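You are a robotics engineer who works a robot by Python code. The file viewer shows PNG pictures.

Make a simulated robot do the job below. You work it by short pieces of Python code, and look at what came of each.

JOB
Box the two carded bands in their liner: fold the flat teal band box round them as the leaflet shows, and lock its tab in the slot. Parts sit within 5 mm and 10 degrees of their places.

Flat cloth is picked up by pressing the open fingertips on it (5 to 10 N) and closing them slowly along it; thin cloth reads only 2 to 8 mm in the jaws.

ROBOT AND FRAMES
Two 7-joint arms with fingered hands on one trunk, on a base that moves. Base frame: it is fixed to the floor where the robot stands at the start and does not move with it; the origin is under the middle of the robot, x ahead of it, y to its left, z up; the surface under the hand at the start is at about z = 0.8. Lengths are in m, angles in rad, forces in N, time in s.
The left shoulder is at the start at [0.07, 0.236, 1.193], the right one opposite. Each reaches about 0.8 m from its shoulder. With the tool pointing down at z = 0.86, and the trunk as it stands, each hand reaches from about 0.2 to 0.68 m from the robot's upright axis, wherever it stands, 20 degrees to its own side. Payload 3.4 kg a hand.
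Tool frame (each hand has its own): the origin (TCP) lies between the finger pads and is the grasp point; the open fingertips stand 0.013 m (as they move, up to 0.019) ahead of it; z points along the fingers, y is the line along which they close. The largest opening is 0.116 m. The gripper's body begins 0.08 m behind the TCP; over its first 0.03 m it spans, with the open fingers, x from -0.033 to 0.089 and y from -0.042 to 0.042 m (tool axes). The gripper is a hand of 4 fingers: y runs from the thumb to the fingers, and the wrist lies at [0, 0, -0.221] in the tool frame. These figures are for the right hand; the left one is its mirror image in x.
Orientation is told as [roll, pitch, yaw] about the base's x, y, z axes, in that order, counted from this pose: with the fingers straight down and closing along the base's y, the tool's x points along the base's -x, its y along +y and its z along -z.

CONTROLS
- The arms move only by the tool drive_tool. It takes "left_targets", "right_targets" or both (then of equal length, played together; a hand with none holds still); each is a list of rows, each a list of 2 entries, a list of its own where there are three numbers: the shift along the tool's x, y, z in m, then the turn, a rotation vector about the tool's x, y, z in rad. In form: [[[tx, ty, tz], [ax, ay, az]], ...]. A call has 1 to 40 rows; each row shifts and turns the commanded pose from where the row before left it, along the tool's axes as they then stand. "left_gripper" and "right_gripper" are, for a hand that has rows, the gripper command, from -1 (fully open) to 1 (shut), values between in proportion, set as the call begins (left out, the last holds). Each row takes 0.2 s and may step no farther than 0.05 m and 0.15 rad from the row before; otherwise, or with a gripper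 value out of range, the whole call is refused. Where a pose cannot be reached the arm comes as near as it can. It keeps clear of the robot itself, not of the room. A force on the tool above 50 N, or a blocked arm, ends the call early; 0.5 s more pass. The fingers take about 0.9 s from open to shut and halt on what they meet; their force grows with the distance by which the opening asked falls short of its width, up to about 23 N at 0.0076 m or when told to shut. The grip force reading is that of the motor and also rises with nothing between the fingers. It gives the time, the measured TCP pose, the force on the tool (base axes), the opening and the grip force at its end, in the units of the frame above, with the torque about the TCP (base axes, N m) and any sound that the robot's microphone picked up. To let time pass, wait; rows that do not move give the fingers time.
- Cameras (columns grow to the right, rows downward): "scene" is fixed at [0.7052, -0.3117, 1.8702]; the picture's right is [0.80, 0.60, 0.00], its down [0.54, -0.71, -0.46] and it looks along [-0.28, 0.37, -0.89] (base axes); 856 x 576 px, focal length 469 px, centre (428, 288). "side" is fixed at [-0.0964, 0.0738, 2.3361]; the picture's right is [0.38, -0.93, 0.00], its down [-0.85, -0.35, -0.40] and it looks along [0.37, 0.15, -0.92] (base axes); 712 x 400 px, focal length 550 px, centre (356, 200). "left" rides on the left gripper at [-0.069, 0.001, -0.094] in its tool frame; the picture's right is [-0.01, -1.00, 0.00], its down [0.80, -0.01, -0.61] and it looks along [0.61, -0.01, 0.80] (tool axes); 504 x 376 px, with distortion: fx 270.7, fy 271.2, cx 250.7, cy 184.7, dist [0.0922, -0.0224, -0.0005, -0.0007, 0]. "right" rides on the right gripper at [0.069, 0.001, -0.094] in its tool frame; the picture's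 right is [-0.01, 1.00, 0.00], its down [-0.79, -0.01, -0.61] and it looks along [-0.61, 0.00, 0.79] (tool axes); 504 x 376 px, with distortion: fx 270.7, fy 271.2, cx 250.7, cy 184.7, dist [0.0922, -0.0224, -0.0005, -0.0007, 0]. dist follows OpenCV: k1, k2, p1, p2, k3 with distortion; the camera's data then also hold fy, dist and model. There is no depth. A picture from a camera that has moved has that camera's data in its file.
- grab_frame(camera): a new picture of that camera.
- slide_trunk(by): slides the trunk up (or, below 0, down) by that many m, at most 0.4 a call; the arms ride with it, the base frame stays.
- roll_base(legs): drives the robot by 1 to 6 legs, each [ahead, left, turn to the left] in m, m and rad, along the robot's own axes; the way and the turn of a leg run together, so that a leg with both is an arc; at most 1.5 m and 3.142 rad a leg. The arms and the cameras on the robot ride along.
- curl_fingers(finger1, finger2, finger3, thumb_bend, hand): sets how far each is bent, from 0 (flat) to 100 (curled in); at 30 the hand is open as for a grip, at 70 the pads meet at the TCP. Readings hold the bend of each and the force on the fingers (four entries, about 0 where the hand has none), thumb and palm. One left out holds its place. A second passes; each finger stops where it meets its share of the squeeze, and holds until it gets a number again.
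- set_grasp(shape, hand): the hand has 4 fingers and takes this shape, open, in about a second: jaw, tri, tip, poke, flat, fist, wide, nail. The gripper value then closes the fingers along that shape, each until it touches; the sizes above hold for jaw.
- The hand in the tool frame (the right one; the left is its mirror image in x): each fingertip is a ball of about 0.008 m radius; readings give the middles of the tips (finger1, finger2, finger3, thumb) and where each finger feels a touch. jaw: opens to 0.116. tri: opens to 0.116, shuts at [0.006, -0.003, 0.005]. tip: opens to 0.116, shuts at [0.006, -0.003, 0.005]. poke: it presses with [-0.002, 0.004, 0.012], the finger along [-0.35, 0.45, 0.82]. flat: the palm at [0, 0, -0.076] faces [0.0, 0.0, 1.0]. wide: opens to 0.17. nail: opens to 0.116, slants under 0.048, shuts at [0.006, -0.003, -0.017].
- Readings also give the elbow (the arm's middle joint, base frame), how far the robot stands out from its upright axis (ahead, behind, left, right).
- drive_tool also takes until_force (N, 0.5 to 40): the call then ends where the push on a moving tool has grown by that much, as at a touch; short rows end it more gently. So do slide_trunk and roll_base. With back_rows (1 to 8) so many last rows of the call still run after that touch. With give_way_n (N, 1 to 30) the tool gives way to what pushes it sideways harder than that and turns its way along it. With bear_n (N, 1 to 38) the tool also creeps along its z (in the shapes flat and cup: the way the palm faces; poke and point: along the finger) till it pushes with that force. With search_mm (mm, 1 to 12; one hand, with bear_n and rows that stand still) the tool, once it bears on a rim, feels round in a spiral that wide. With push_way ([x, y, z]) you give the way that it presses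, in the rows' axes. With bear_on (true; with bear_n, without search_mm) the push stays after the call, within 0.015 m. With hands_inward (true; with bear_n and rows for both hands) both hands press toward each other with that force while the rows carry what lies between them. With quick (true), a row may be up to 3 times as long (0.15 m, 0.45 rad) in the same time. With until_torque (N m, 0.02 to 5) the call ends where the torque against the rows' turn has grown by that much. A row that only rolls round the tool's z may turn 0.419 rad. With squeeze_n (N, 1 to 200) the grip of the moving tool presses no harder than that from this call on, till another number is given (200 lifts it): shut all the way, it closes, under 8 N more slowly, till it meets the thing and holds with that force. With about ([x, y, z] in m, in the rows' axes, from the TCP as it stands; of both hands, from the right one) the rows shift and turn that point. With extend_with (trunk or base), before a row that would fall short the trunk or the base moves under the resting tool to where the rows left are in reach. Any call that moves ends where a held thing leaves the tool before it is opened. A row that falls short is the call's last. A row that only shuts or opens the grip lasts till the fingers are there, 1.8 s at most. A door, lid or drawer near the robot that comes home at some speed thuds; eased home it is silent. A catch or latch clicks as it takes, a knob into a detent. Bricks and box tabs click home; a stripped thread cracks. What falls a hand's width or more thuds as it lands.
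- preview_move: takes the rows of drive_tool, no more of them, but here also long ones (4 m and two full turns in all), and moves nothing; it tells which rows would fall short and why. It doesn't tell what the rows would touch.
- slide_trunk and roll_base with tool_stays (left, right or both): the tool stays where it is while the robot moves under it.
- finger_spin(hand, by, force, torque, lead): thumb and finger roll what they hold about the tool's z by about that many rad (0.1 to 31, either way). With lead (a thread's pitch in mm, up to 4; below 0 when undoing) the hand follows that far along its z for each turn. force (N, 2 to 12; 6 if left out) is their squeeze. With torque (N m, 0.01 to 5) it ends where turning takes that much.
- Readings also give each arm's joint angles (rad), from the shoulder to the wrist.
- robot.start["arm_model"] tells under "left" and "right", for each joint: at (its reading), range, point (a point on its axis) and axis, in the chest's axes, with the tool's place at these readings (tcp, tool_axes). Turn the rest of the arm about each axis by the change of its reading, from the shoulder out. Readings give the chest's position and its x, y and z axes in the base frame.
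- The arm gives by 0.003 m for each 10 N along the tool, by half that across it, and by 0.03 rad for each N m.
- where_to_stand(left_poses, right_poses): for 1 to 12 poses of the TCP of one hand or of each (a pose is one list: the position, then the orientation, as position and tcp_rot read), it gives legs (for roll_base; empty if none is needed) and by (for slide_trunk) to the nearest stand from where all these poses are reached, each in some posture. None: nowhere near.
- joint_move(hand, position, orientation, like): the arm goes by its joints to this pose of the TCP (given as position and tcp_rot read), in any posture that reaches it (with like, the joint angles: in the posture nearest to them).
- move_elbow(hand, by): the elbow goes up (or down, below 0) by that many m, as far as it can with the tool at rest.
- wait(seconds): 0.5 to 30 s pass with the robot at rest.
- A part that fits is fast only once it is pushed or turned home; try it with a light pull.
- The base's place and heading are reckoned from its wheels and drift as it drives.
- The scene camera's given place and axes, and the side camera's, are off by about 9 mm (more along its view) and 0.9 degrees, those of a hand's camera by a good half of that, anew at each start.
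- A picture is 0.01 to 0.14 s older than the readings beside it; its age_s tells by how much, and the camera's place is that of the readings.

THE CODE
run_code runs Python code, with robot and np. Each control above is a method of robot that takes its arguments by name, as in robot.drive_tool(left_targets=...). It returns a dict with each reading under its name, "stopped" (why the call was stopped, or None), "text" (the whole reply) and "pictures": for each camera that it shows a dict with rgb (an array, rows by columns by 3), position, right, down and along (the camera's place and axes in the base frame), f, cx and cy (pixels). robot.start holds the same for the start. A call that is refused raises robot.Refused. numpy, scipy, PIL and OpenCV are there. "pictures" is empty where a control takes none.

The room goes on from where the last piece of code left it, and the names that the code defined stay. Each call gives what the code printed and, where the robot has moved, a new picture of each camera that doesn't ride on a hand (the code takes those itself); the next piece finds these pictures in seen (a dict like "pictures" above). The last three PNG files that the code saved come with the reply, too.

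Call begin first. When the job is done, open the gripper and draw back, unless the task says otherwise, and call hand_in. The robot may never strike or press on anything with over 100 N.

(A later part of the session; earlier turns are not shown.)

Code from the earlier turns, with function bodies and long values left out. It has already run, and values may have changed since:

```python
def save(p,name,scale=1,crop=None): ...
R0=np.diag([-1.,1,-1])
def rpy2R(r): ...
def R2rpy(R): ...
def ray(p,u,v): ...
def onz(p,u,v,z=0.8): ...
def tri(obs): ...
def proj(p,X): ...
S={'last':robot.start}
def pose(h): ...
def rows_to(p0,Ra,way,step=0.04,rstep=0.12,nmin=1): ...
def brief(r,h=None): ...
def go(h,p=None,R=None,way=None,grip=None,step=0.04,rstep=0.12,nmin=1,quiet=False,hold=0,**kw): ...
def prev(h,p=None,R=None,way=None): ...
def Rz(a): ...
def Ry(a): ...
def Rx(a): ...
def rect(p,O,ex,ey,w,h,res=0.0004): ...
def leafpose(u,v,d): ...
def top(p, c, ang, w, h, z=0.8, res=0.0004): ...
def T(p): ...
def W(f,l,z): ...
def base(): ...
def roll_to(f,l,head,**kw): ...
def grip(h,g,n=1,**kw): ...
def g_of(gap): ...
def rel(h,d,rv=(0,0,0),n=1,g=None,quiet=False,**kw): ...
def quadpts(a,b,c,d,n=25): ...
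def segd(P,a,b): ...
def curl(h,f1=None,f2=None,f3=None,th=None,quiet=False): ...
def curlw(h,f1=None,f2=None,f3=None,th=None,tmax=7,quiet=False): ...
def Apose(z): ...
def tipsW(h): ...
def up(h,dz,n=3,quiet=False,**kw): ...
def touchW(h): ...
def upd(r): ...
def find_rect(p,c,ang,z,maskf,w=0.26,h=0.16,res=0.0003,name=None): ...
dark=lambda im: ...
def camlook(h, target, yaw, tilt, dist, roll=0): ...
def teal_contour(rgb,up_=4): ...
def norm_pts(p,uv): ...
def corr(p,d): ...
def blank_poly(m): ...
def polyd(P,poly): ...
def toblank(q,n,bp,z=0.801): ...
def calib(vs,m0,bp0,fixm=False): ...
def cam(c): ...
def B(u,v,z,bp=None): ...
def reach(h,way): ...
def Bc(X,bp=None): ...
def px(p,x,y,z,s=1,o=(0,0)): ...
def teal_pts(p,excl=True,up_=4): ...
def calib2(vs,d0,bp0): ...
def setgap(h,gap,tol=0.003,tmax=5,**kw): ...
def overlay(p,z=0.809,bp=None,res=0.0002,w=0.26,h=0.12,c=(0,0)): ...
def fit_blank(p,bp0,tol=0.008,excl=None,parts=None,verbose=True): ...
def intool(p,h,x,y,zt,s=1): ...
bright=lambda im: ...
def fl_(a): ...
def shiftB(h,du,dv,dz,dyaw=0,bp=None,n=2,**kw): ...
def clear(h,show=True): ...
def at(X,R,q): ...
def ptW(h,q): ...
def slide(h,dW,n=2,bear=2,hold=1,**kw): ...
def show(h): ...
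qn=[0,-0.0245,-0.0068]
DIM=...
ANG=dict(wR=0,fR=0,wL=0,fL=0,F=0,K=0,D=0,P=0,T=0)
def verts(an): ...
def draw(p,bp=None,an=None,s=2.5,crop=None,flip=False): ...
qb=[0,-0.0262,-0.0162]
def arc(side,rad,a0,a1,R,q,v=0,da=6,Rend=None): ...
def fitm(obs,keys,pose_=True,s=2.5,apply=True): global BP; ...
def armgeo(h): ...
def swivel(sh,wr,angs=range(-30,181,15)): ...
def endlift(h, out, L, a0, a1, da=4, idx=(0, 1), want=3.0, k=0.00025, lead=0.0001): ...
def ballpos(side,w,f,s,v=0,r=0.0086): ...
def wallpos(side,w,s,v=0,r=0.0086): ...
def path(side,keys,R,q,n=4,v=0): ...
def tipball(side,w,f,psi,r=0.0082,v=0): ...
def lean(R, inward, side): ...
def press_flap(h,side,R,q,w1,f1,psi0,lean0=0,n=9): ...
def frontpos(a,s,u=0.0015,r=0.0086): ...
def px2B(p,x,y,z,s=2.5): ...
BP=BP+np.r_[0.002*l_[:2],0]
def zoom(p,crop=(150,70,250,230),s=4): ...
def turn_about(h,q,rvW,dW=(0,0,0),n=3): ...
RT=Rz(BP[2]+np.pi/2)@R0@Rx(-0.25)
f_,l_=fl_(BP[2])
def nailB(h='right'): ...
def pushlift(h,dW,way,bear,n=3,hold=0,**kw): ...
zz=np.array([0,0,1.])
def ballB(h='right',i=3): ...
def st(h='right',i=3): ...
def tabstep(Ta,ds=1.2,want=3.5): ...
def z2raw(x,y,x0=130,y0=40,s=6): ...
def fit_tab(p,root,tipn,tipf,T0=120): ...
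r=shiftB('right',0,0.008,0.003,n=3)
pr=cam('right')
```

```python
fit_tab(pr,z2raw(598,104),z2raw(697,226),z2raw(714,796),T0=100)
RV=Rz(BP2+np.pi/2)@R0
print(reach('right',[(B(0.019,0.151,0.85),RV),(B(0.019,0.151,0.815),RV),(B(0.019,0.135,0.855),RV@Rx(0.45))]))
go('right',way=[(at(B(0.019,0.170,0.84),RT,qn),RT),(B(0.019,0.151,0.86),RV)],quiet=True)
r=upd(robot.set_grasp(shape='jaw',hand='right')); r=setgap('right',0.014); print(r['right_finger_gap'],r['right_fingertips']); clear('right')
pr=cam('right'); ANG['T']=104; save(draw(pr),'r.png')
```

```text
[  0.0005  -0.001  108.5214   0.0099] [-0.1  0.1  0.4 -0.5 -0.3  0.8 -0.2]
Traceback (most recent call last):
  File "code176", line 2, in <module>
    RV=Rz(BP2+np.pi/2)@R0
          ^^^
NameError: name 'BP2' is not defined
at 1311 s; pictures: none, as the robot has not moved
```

```python
RV=Rz(BP[2]+np.pi/2)@R0
print(reach('right',[(B(0.019,0.151,0.85),RV),(B(0.019,0.151,0.815),RV),(B(0.019,0.135,0.855),RV@Rx(0.45))]))
go('right',way=[(at(B(0.019,0.170,0.84),RT,qn),RT),(B(0.019,0.151,0.86),RV)],quiet=True)
r=upd(robot.set_grasp(shape='jaw',hand='right')); r=setgap('right',0.014); print(r['right_finger_gap'],r['right_fingertips']); clear('right')
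pr=cam('right'); ANG['T']=108; save(draw(pr),'r.png')
```

```text
True
0.0123 [[0.0187, 0.0147, 0.0057], [-0.0185, 0.0141, 0.0053], [-0.0191, -0.015, 0.0045], [0.0195, -0.0147, 0.0051]]
right clear {'jig': (0.123, 'wrist'), 'bb': (0.197, 'wrist'), 'wallR': (0.239, 'elbow'), 'wallB': (0.226, 'wrist')} elbow [ 0.4   -0.453  1.153] tcp [ 0.584 -0.22   0.861]
at 1317 s; pictures: scene, side, r.png
```

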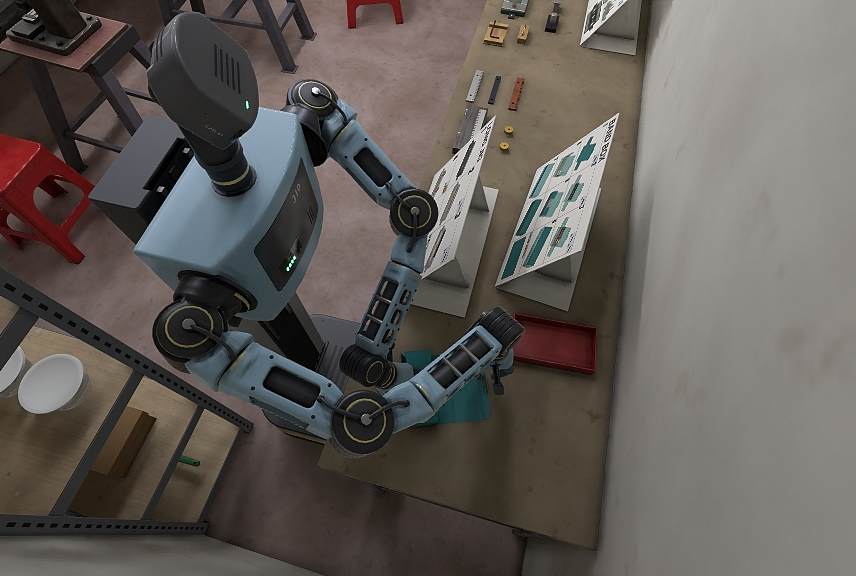

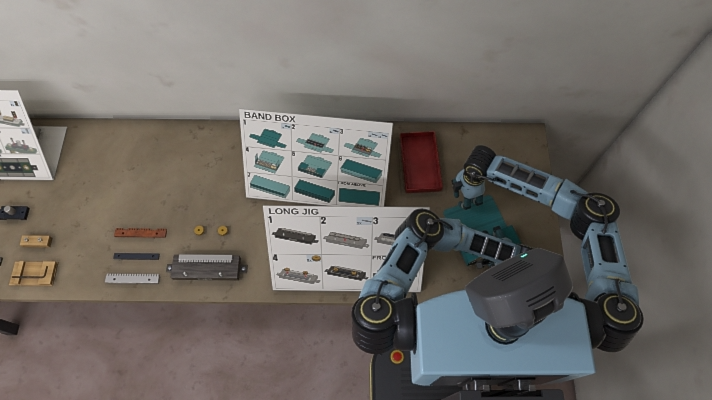

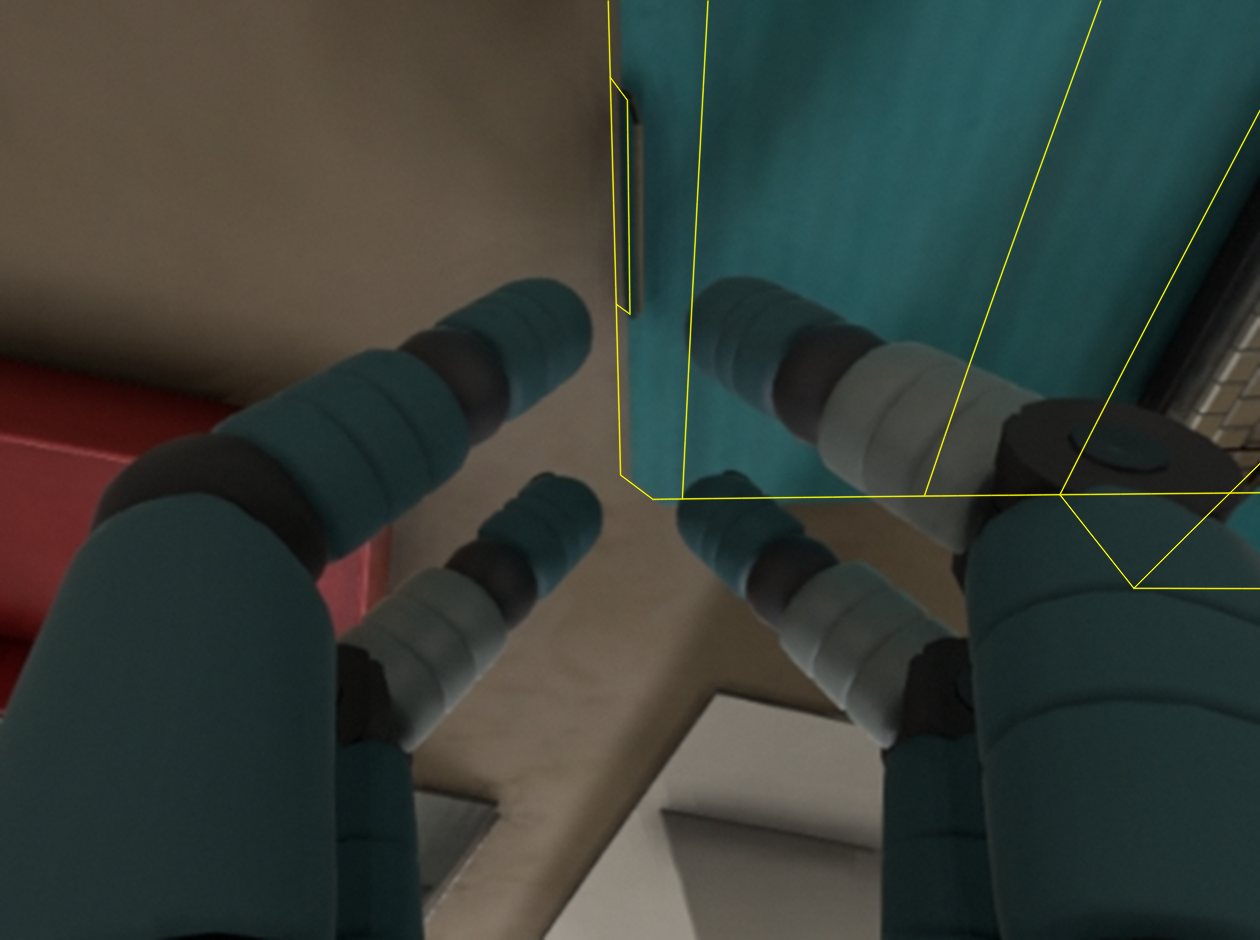

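```python
go('right',way=[(B(0.019,0.149,0.835),RV),(B(0.019,0.149,0.820),RV)],step=0.015,quiet=True); st()
for i in range(8):
    r=shiftB('right',0,0,-0.001,n=1); st()
    if max(r['right_finger forces'][:5])>0.4: break
print(Bc(tipsW('right')).round(4))
pr=cam('right'); save(zoom(pr,(170,40,330,230),6),'z.png')
```

```text
[-0.0004  0.1652  0.8151] F(u,v,z) [ 0.3 -0.5  0. ] ff [0.1, 0.0, 0.1, 0.0, 0.0, 0.0] touch None 
[-0.0001  0.1652  0.8151] F(u,v,z) [0.7 0.1 1.2] ff [0.0, 0.0, 0.1, 0.1, 0.0, 0.0] touch None 
[-0.002   0.1659  0.813 ] F(u,v,z) [-0.1 -0.6 -0.5] ff [0.0, 0.0, 0.1, 0.0, 0.0, 0.0] touch None 
[-0.0019  0.1659  0.8129] F(u,v,z) [ 1.  -0.5  0.7] ff [0.0, 0.1, 0.0, 0.0, 0.0, 0.0] touch None 
[-0.001   0.1648  0.8102] F(u,v,z) [-0.1  0.1 -0.4] ff [0.0, 0.0, 0.1, 0.0, 0.1, 0.1] touch None 
[-0.001   0.1648  0.81  ] F(u,v,z) [-0.3 -0.3  0.4] ff [0.0, 0.0, 0.0, 0.1, 0.1, 0.1] touch None 
[-0.0016  0.1651  0.8096] F(u,v,z) [ 1.1 -0.4  1.4] ff [0.4, 1.4, 0.0, 0.0, 0.1, 0.0] touch [[-0.0041, 0.1354, 0.8003], [0.0366, 0.1345, 0.801], None, None] 
[[-0.0009  0.1362  0.8109]
 [ 0.0373  0.1358  0.8094]
 [ 0.037   0.1654  0.8102]
 [-0.0016  0.1651  0.8096]]
at 1321 s; pictures: scene, side, z.png
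```

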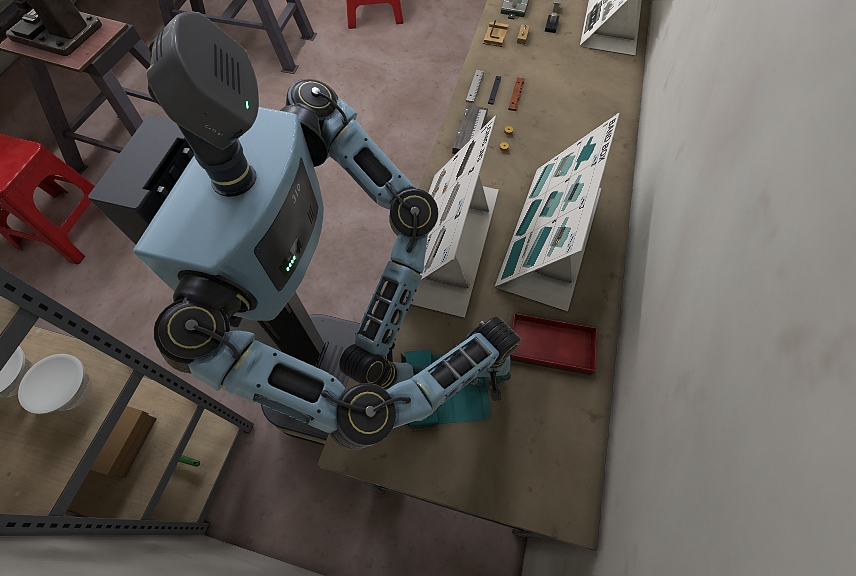

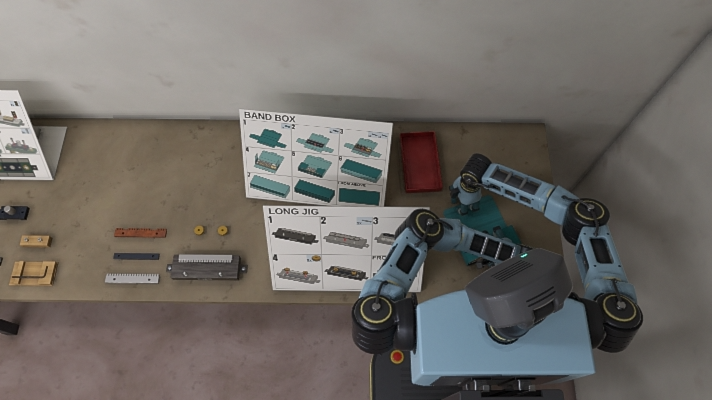

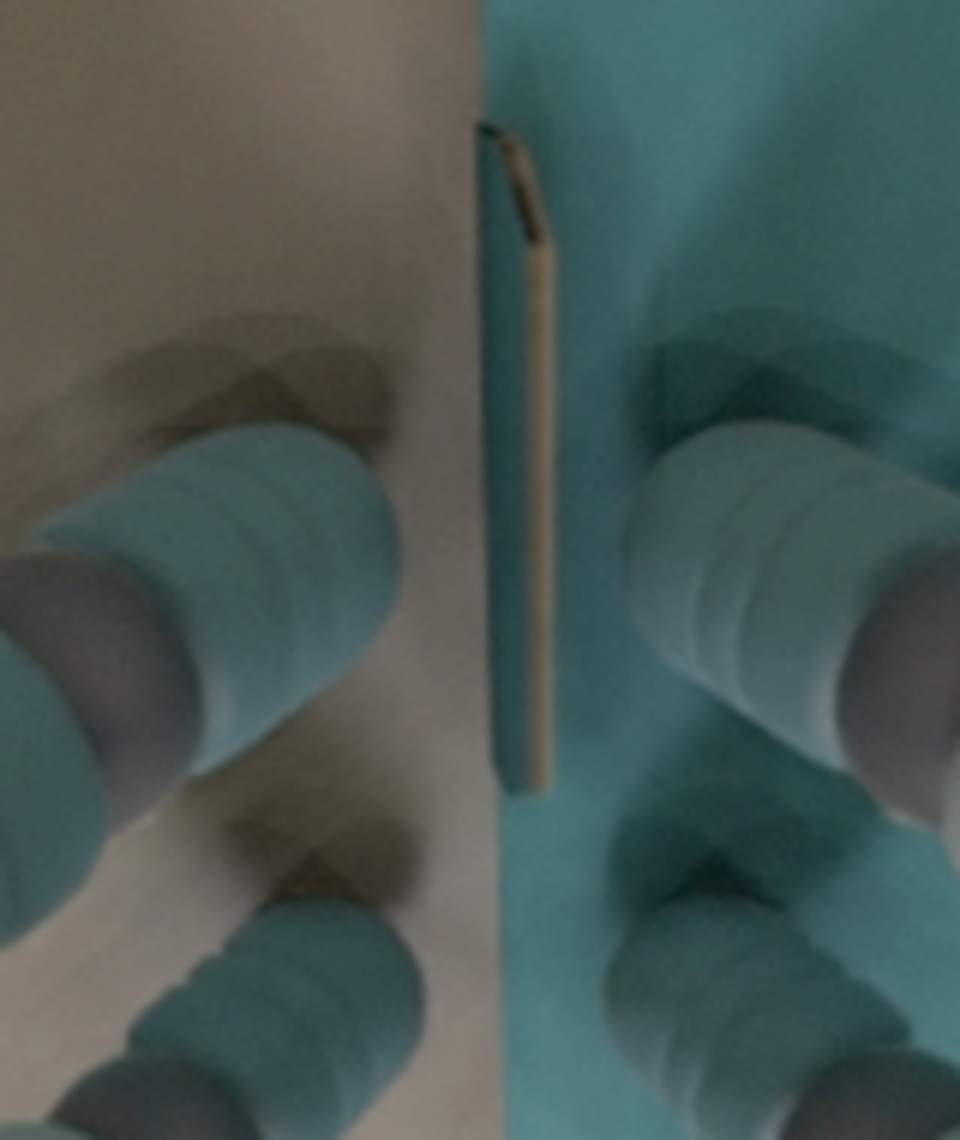

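```python
r=grip('right',1.0,squeeze_n=6); st(); print(r['right_finger_gap'],r['right_finger_force']); print(Bc(tipsW('right')).round(4)); show('left')
pr=cam('right'); save(zoom(pr,(170,40,330,230),6),'z.png')
```

```text
[-0.0013  0.1545  0.8103] F(u,v,z) [0.5 0.2 1.6] ff [3.4, 0.1, 0.0, 0.0, 2.9, 0.1] touch [[-0.0011, 0.1472, 0.8087], None, None, [-0.0013, 0.148, 0.8077]] 
0.0005 4.8
[[-0.0012  0.1419  0.8099]
 [ 0.0373  0.1411  0.8109]
 [ 0.0365  0.1548  0.8114]
 [-0.0013  0.1545  0.8103]]
F(u,v,z) [-0.   0.5  0.5] ff [0.1, 0.2, 0.0, 0.0, 0.0, 0.0] touch None
at 1322 s; pictures: scene, side, z.png
```

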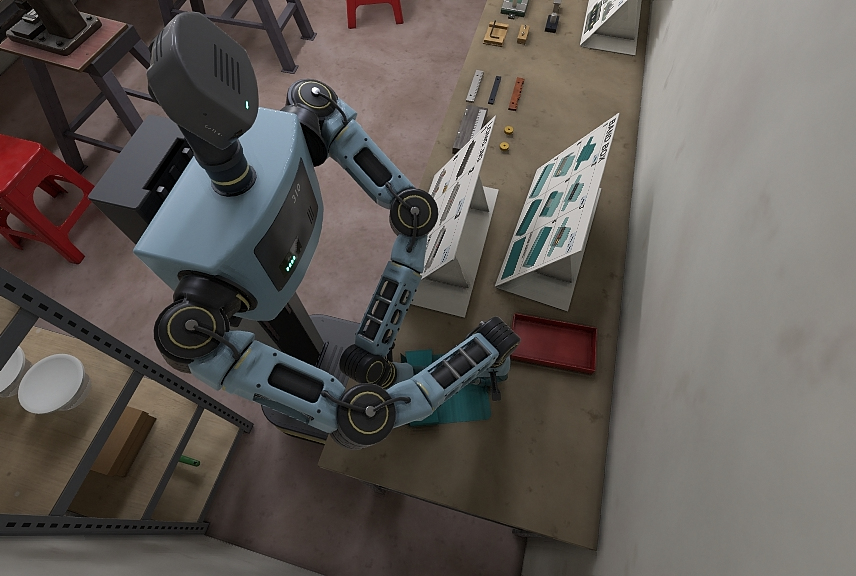

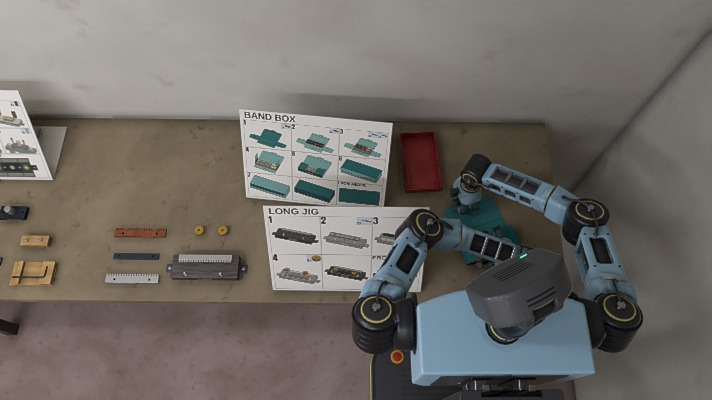

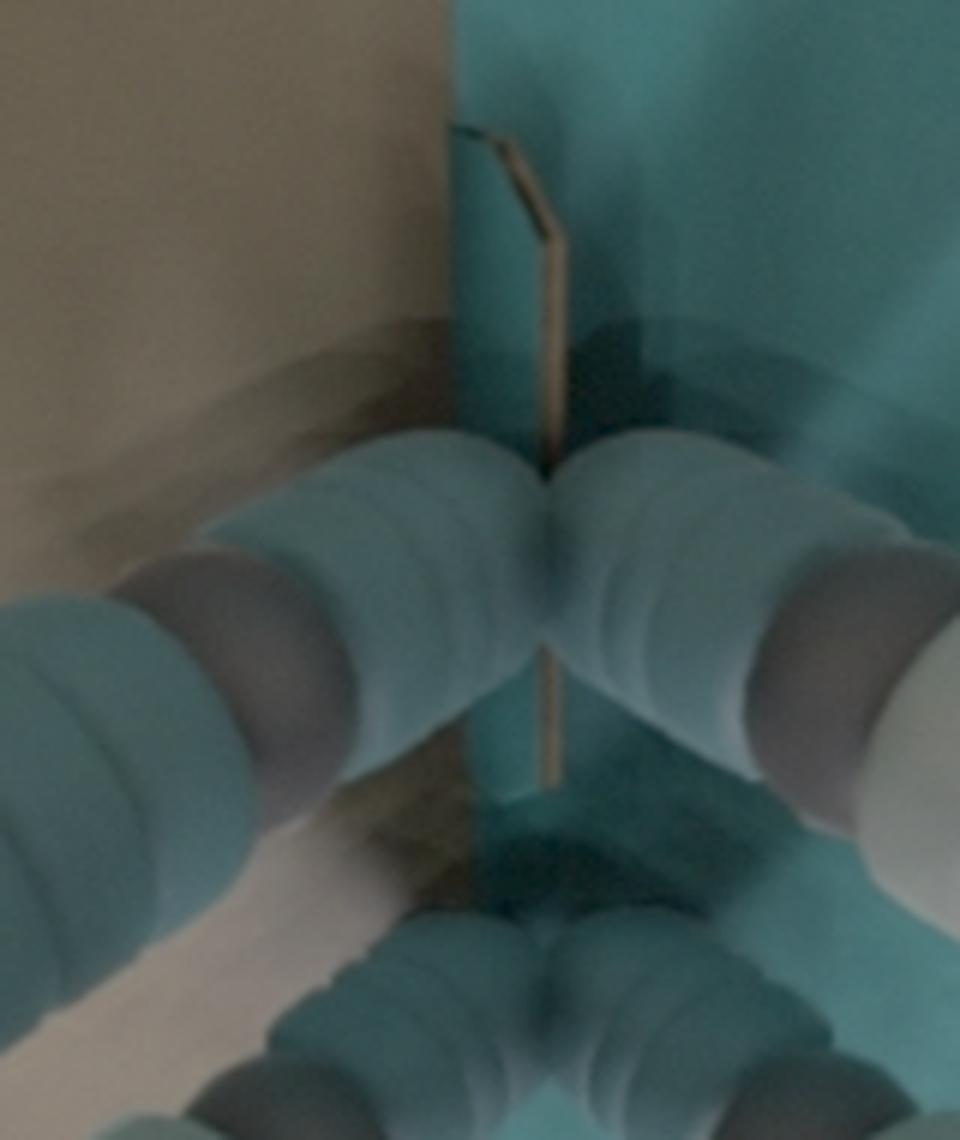

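```python
p,R=pose('right'); X0=B(0.019,0.148,0.808); qp=R.T@(X0-p); print(qp)
def chain(K,D,P=0,vK=0.0324):
    k,d,pp=np.radians([K,K+D,K+D+P])
    Dp=np.array([vK+DIM['hb']*np.cos(k),0.8008+DIM['hb']*np.sin(k)]); Pp=Dp+DIM['lid']*np.array([np.cos(d),np.sin(d)]); E=Pp+DIM['lip']*np.array([np.cos(pp),np.sin(pp)])
    return Dp,Pp,E
for s,Tt in ((0.15,120),(0.35,115),(0.6,110),(0.8,108),(1.0,106)):
    K_,D_=14*s,11*s; E=chain(K_,D_,vK=0.0335)[2]; t=np.radians(K_+D_+Tt); X=E+0.009*np.array([np.cos(t),np.sin(t)])
    Rn=RV@Rx(0.35*s)
    go('right',way=[(at(B(0.019,X[0],X[1]),Rn,qp),Rn)],step=0.003,rstep=0.03,quiet=True); print(X.round(4),end=' '); st()
    if S['last']['right_finger forces'][0]<0.3: break
show('left')
pr=cam('right'); pl=cam('left'); an=dict(ANG); an.update(K=14,D=11); save(draw(pr,an=an),'r.png'); save(draw(pl,an=an),'l.png')
```

```text
[-0.0012  0.0021  0.0064]
R t 1323.3 p [0.6236, 0.0136, 0.8225] rpy [-0.048, -0.003, 2.285] F [-0.2, 0.3, -0.4] gap 0.0001 gf 5.9 ff [0.0, 0.1, 0.0, 0.0, 0.1, 0.1]
  STOPPED: stopped in row 3 (right hand): the held thing left the tool; the commanded pose is now the measured one
[0.1483 0.8151] [0.0005 0.1519 0.8195] F(u,v,z) [ 0.4  0.  -0.4] ff [0.0, 0.1, 0.0, 0.0, 0.1, 0.1] touch None stopped in row 3 (right hand): the held thing left the tool; the commanded pose is now the measured one
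F(u,v,z) [-0.7 -0.2 -0.4] ff [0.1, 0.2, 0.1, 0.0, 0.0, 0.0] touch None stopped in row 3 (right hand): the held thing left the tool; the commanded pose is now the measured one
at 1323 s; pictures: scene, side, r.png, l.png
```

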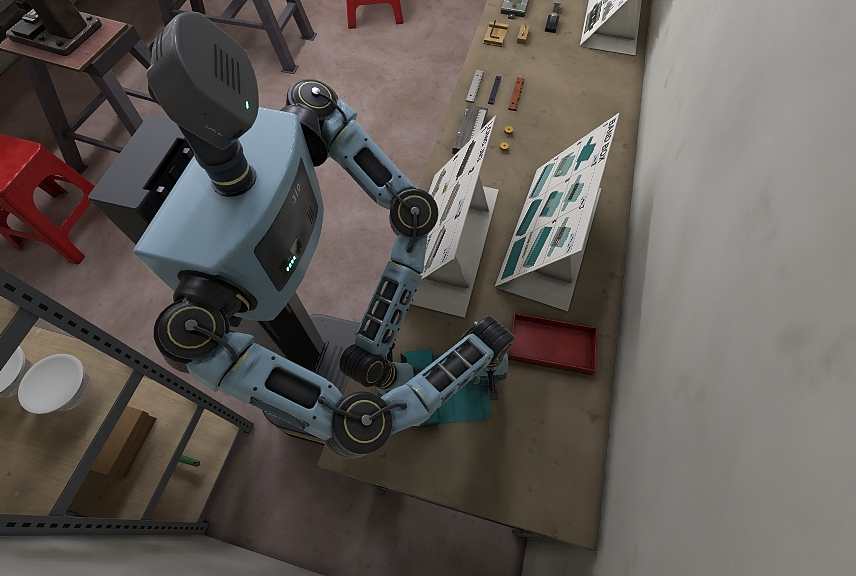

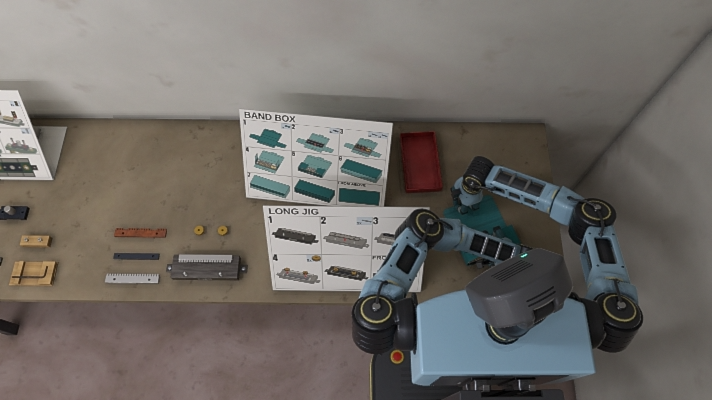

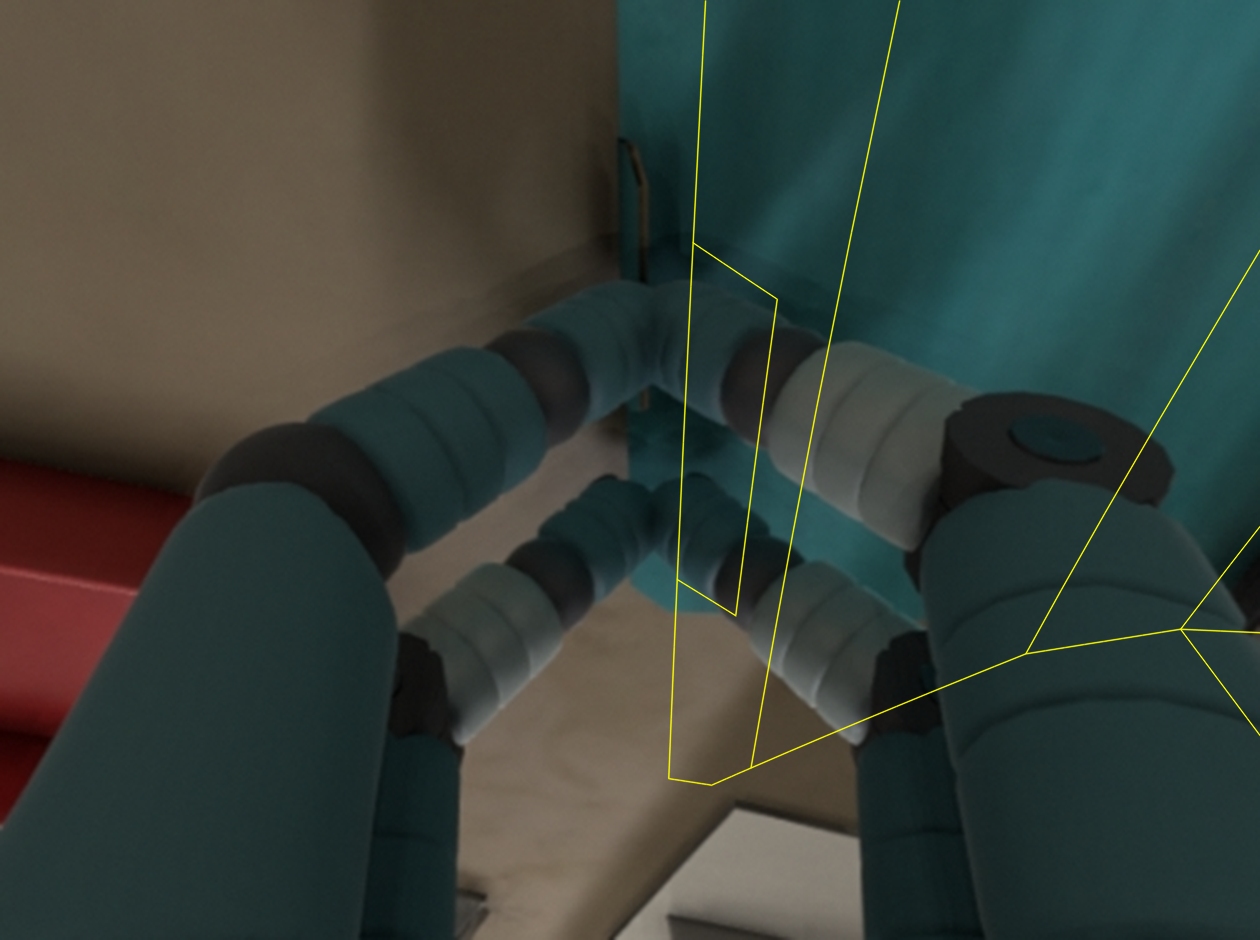

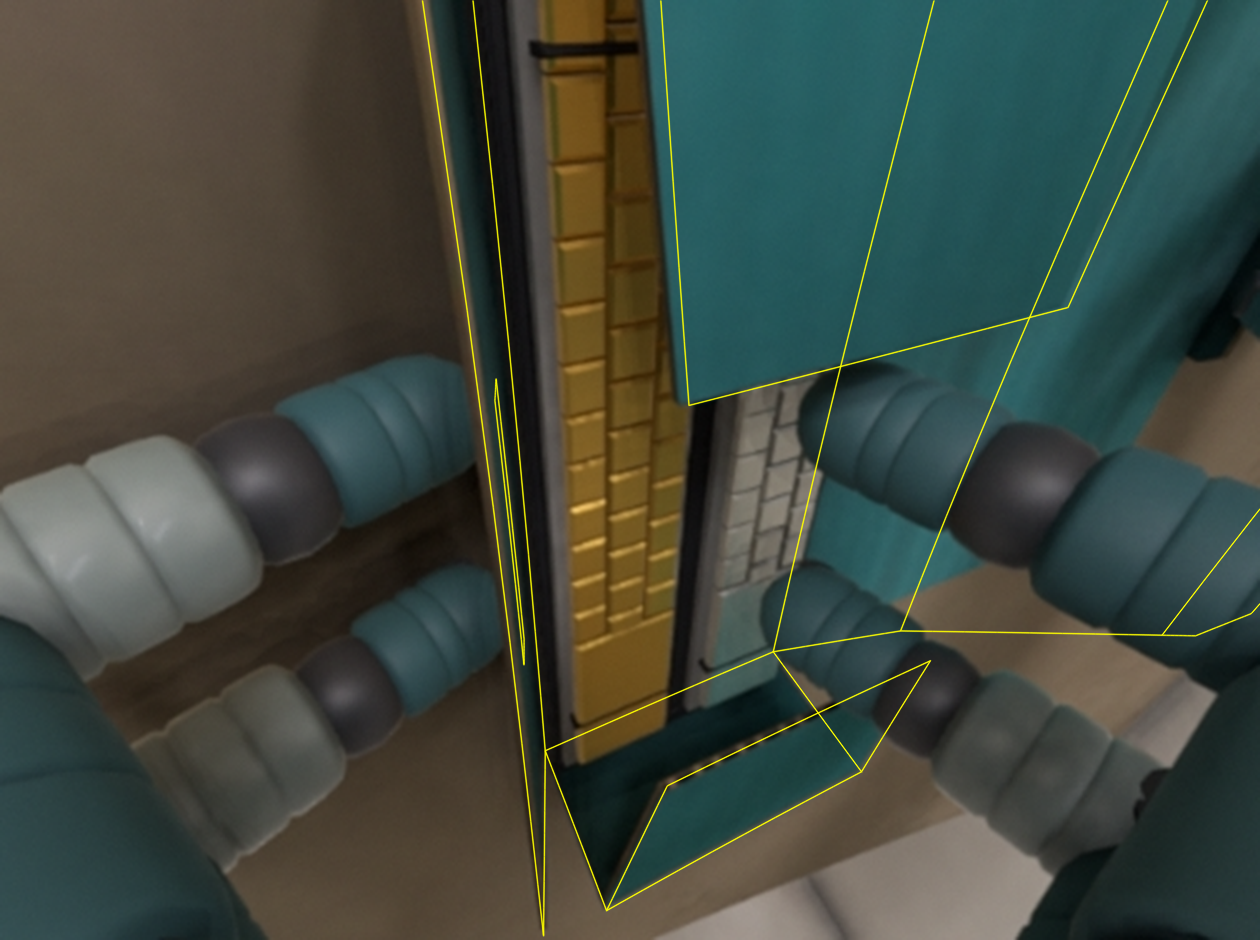

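```python
up('right',0.025,quiet=True)
go('right',way=[(at(B(-0.050,0.166,0.845),RT,qn),RT)],quiet=True)
r=upd(robot.set_grasp(shape='nail',hand='right')); r=setgap('right',0.040,squeeze_n=20); print(r['right_finger_gap'],r['right_fingertips'])
go('right',way=[(at(B(-0.050,0.166,0.820),RT,qn),RT),(at(B(-0.050,0.166,0.805),RT,qn),RT)],step=0.012,quiet=True); print(nailB()); st(); clear('right')
pr=cam('right'); save(draw(pr),'r.png')
```

```text
0.0391 [[0.0181, 0.0257, -0.0162], [-0.0181, 0.0257, -0.0159], [-0.0188, -0.0273, -0.016], [0.0194, -0.0257, -0.0161]]
[-0.0496  0.1667  0.8058]
[-0.069   0.1701  0.8145] F(u,v,z) [-0.7 -0.2  0.2] ff [0.0, 0.0, 0.1, 0.0, 0.0, 0.0] touch None 
right clear {'jig': (0.202, 'hand'), 'bb': (0.224, 'wrist'), 'wallR': (0.291, 'elbow'), 'wallB': (0.16, 'wrist')} elbow [ 0.398 -0.401  1.134] tcp [ 0.598 -0.287  0.805]
at 1331 s; pictures: scene, side, r.png
```

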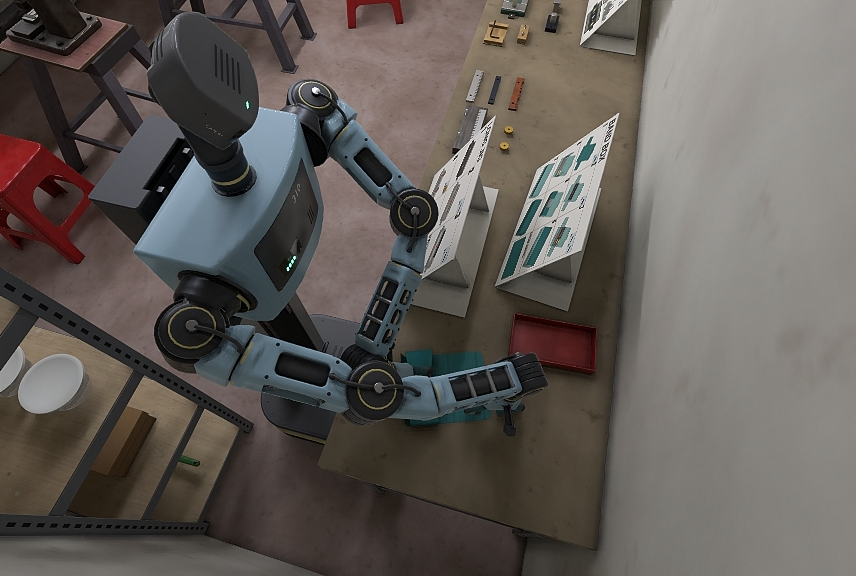

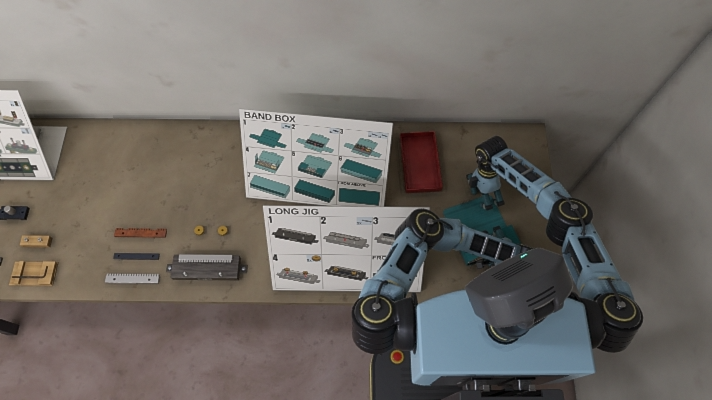

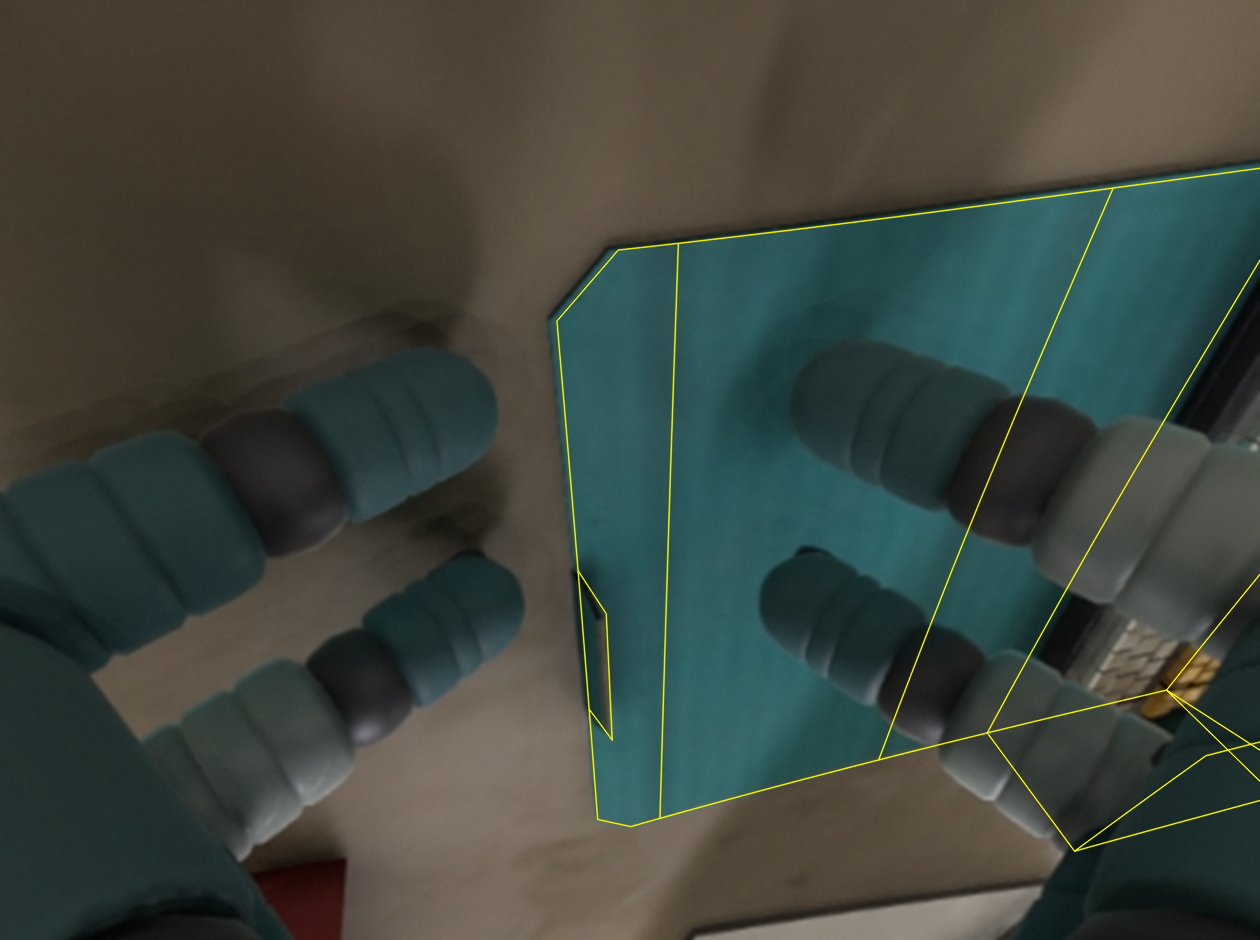

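```python
r=shiftB('right',0.001,-0.006,-0.003,n=2); print(nailB(),end=' '); show('right')
r=slide('right',-0.002*f_,n=1,bear=2.0,hold=3); print(nailB(),end=' '); show('right')
for i in range(12):
    r=slide('right',-0.0016*f_,n=1,bear=2.0,hold=1); print(nailB(),end=' '); show('right')
    lf=r['left_finger forces']
    if lf[0]+lf[1]>2.2: break
show('left')
pr=cam('right'); save(draw(pr),'r.png')
```

```text
[-0.0497  0.1624  0.8018] F(u,v,z) [-0.2 -0.5 -0.1] ff [0.1, 0.0, 0.1, 0.0, 0.0, 0.0] touch None 
[-0.0499  0.1594  0.8008] F(u,v,z) [-0.   0.4 -0.5] ff [0.0, 0.0, 0.6, 0.0, 0.0, 0.0] touch [None, None, [-0.032, 0.1594, 0.8009], None] 
[-0.0489  0.1588  0.8007] F(u,v,z) [ 0.8 -0.1  2.8] ff [0.1, 0.0, 0.5, 0.1, 1.6, 0.0] touch [None, None, [-0.0305, 0.1603, 0.7995], [-0.072, 0.1604, 0.7992]] 
[-0.0483  0.1564  0.8008] F(u,v,z) [0.4 1.5 2.6] ff [0.0, 0.0, 1.0, 0.0, 1.8, 0.1] touch [None, None, [-0.0293, 0.1577, 0.8005], [-0.0711, 0.158, 0.7991]] 
[-0.0494  0.1544  0.8016] F(u,v,z) [0.6 1.7 2.7] ff [0.1, 0.0, 0.3, 0.0, 2.6, 0.0] touch [None, None, [-0.0304, 0.1544, 0.8004], [-0.0625, 0.1551, 0.8001]] 
[-0.0488  0.1529  0.8013] F(u,v,z) [-0.4 -0.3  2.1] ff [0.0, 0.1, 0.5, 0.1, 2.0, 0.0] touch [None, None, [-0.0303, 0.1538, 0.8006], [-0.0718, 0.1544, 0.8004]] 
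[-0.0489  0.1516  0.8004] F(u,v,z) [-0.3  2.8  3.2] ff [0.0, 0.1, 0.5, 0.1, 3.6, 0.0] touch [None, None, [-0.0314, 0.1529, 0.799], [-0.0695, 0.1531, 0.7998]] 
[-0.0497  0.1502  0.8006] F(u,v,z) [0.  2.3 2.3] ff [0.1, 0.0, 1.4, 0.0, 3.0, 0.0] touch [None, None, [-0.0317, 0.1506, 0.8008], [-0.0702, 0.1518, 0.7988]] 
[-0.0497  0.1479  0.8019] F(u,v,z) [0.8 2.6 2.5] ff [0.1, 0.0, 2.6, 0.0, 1.3, 0.1] touch [None, None, [-0.0298, 0.1482, 0.8002], [-0.0731, 0.1486, 0.8022]] 
[-0.0494  0.1476  0.8013] F(u,v,z) [-0.7  3.7  1.7] ff [0.1, 0.0, 1.6, 0.1, 3.2, 0.0] touch [None, None, [-0.0292, 0.1483, 0.8018], [-0.0692, 0.148, 0.8025]] 
[-0.0484  0.1464  0.7994] F(u,v,z) [-0.3  4.8  1.9] ff [0.0, 0.0, 2.7, 0.0, 3.9, 0.1] touch [None, None, [-0.0278, 0.1476, 0.7982], [-0.066, 0.1479, 0.7975]] 
F(u,v,z) [ 0.7 -3.5 -1.3] ff [1.2, 2.6, 0.0, 0.0, 0.0, 0.0] touch [[0.0157, -0.0396, 0.8081], [-0.0211, -0.0387, 0.81], None, None]
at 1340 s; pictures: scene, side, r.png
```

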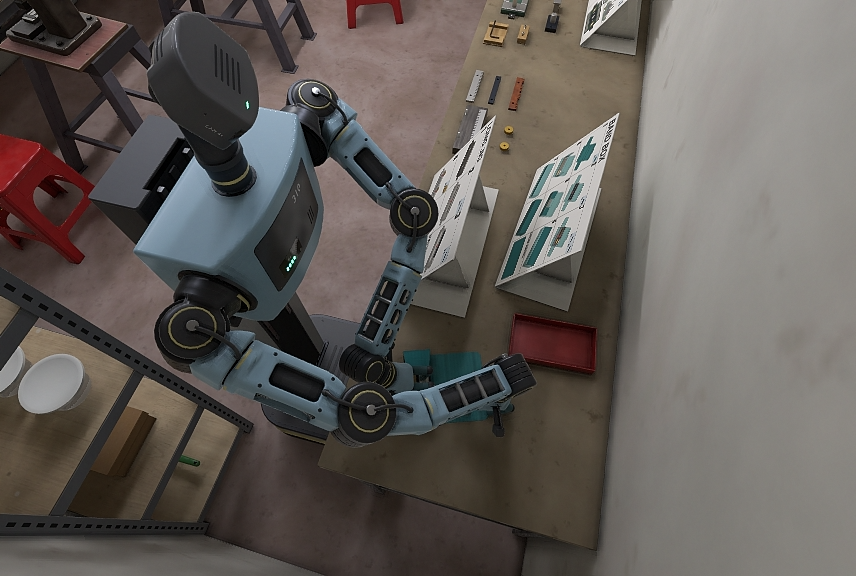

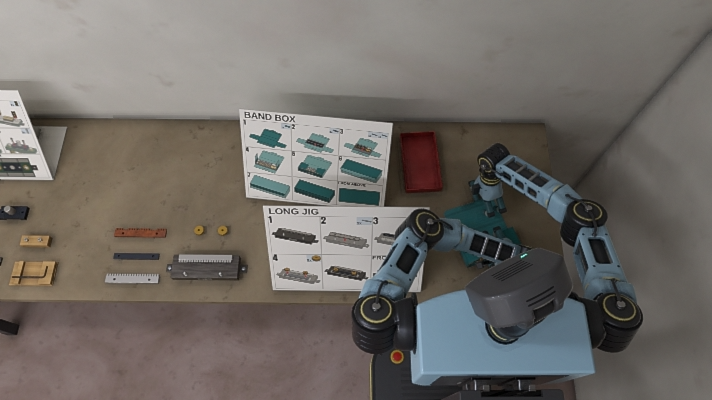

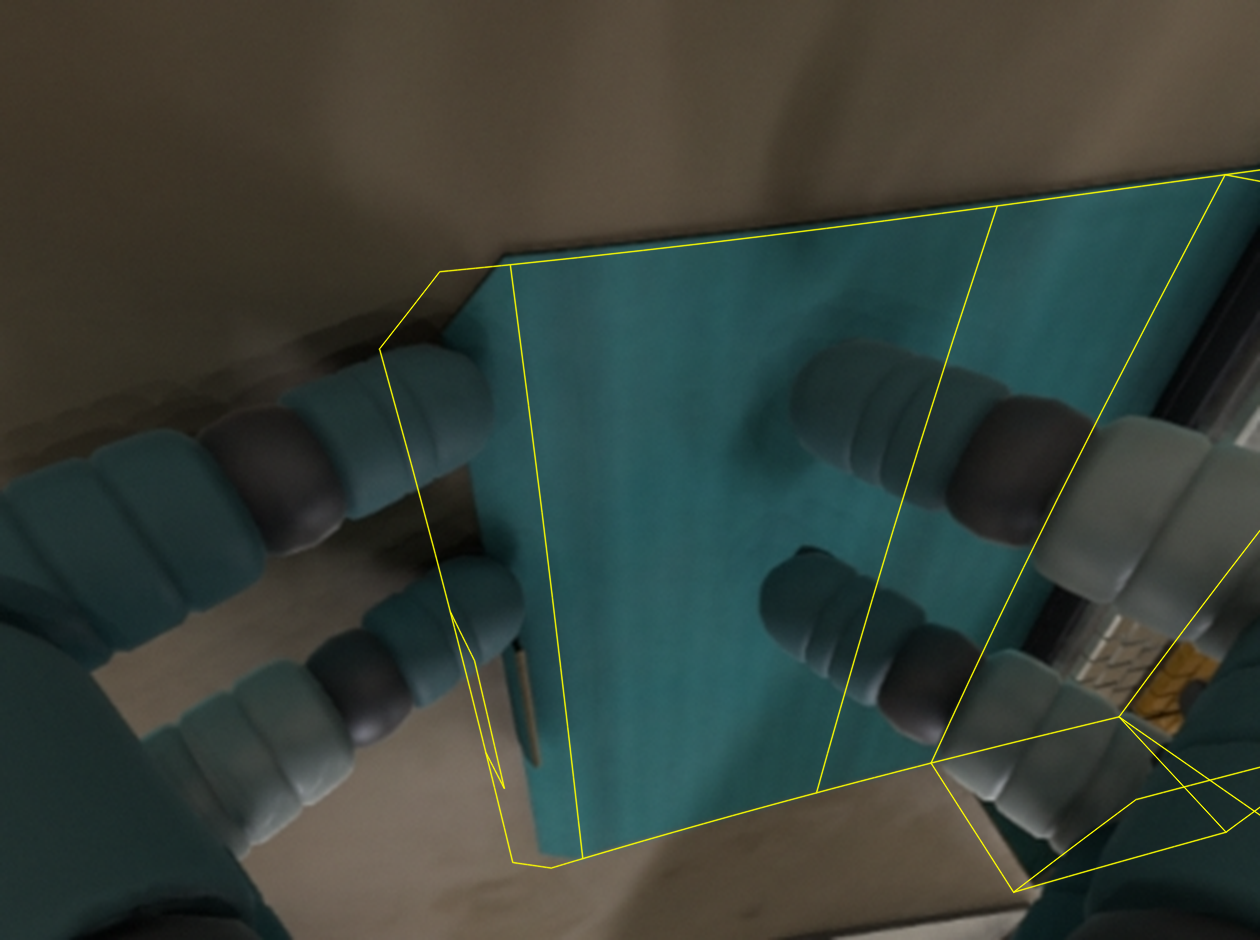

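```python
def endlift2(a0,a1,da,want=4.0,L=0.085,k=0.0004,K=0):
    a=a0
    while a<a1-1e-6:
        b=min(a+da,a1); ra,rb=np.radians(a),np.radians(b); r=S['last']
        ax=np.cos(ra)*f_+np.sin(ra)*zz
        Fa=np.array(r['right_contact_force'])@ax; ff=r['right_finger forces'][2]+r['right_finger forces'][4]
        Fe=0.5*(Fa+min(ff,Fa+1.0))
        dr=np.clip((Fe-want)*k,-0.001,0.0006)
        d=L*((np.cos(rb)-np.cos(ra))*f_+(np.sin(rb)-np.sin(ra))*zz)+dr*ax
        p,R=pose('right'); r=rel('right',R.T@d,n=2,quiet=True); a=b
        ff=r['right_finger forces'][2]+r['right_finger forces'][4]; print(round(a,1),nailB(),end=' '); show('right')
        if ff<0.35: print('lost'); break
    return a
a=endlift2(0,9,1.5,want=4.2)
show('left')
pr=cam('right'); an=dict(ANG); an.update(D=a); save(draw(pr,an=an),'r.png')
```

```text
1.5 [-0.0494  0.1457  0.8026] F(u,v,z) [-0.4  5.5 -0.4] ff [0.0, 0.0, 2.8, 0.1, 2.0, 0.1] touch [None, None, [-0.0294, 0.1473, 0.8026], [-0.0654, 0.1468, 0.8031]] 
3.0 [-0.0493  0.1453  0.805 ] F(u,v,z) [-0.5  4.9 -0.4] ff [0.0, 0.0, 3.0, 0.1, 1.8, 0.0] touch [None, None, [-0.0287, 0.147, 0.8053], [-0.0654, 0.1456, 0.8051]] 
4.5 [-0.0496  0.1463  0.8075] F(u,v,z) [-0.2  2.9 -0.3] ff [0.1, 0.0, 2.3, 0.1, 1.0, 0.0] touch [None, None, [-0.0295, 0.1466, 0.8073], [-0.0641, 0.1475, 0.8078]] 
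6.0 [-0.0493  0.1459  0.808 ] F(u,v,z) [-1.2  3.8  0.4] ff [0.0, 0.0, 3.1, 0.1, 1.4, 0.0] touch [None, None, [-0.0291, 0.1453, 0.8081], [-0.0646, 0.1461, 0.8078]] 
7.5 [-0.0493  0.1439  0.811 ] F(u,v,z) [-0.1  5.   0. ] ff [0.0, 0.0, 3.2, 0.0, 1.2, 0.1] touch [None, None, [-0.0287, 0.1451, 0.8114], [-0.0651, 0.1453, 0.8114]] 
9.0 [-0.0484  0.1447  0.8131] F(u,v,z) [-0.8  5.1  0.9] ff [0.0, 0.1, 2.9, 0.1, 1.2, 0.0] touch [None, None, [-0.0277, 0.1467, 0.8133], [-0.0637, 0.145, 0.8128]] 
F(u,v,z) [ 1.8 -4.  -1. ] ff [1.4, 2.6, 0.1, 0.0, 0.1, 0.1] touch [[0.0156, -0.0398, 0.8099], [-0.0208, -0.0406, 0.8093], None, None]
at 1345 s; pictures: scene, side, r.png
```

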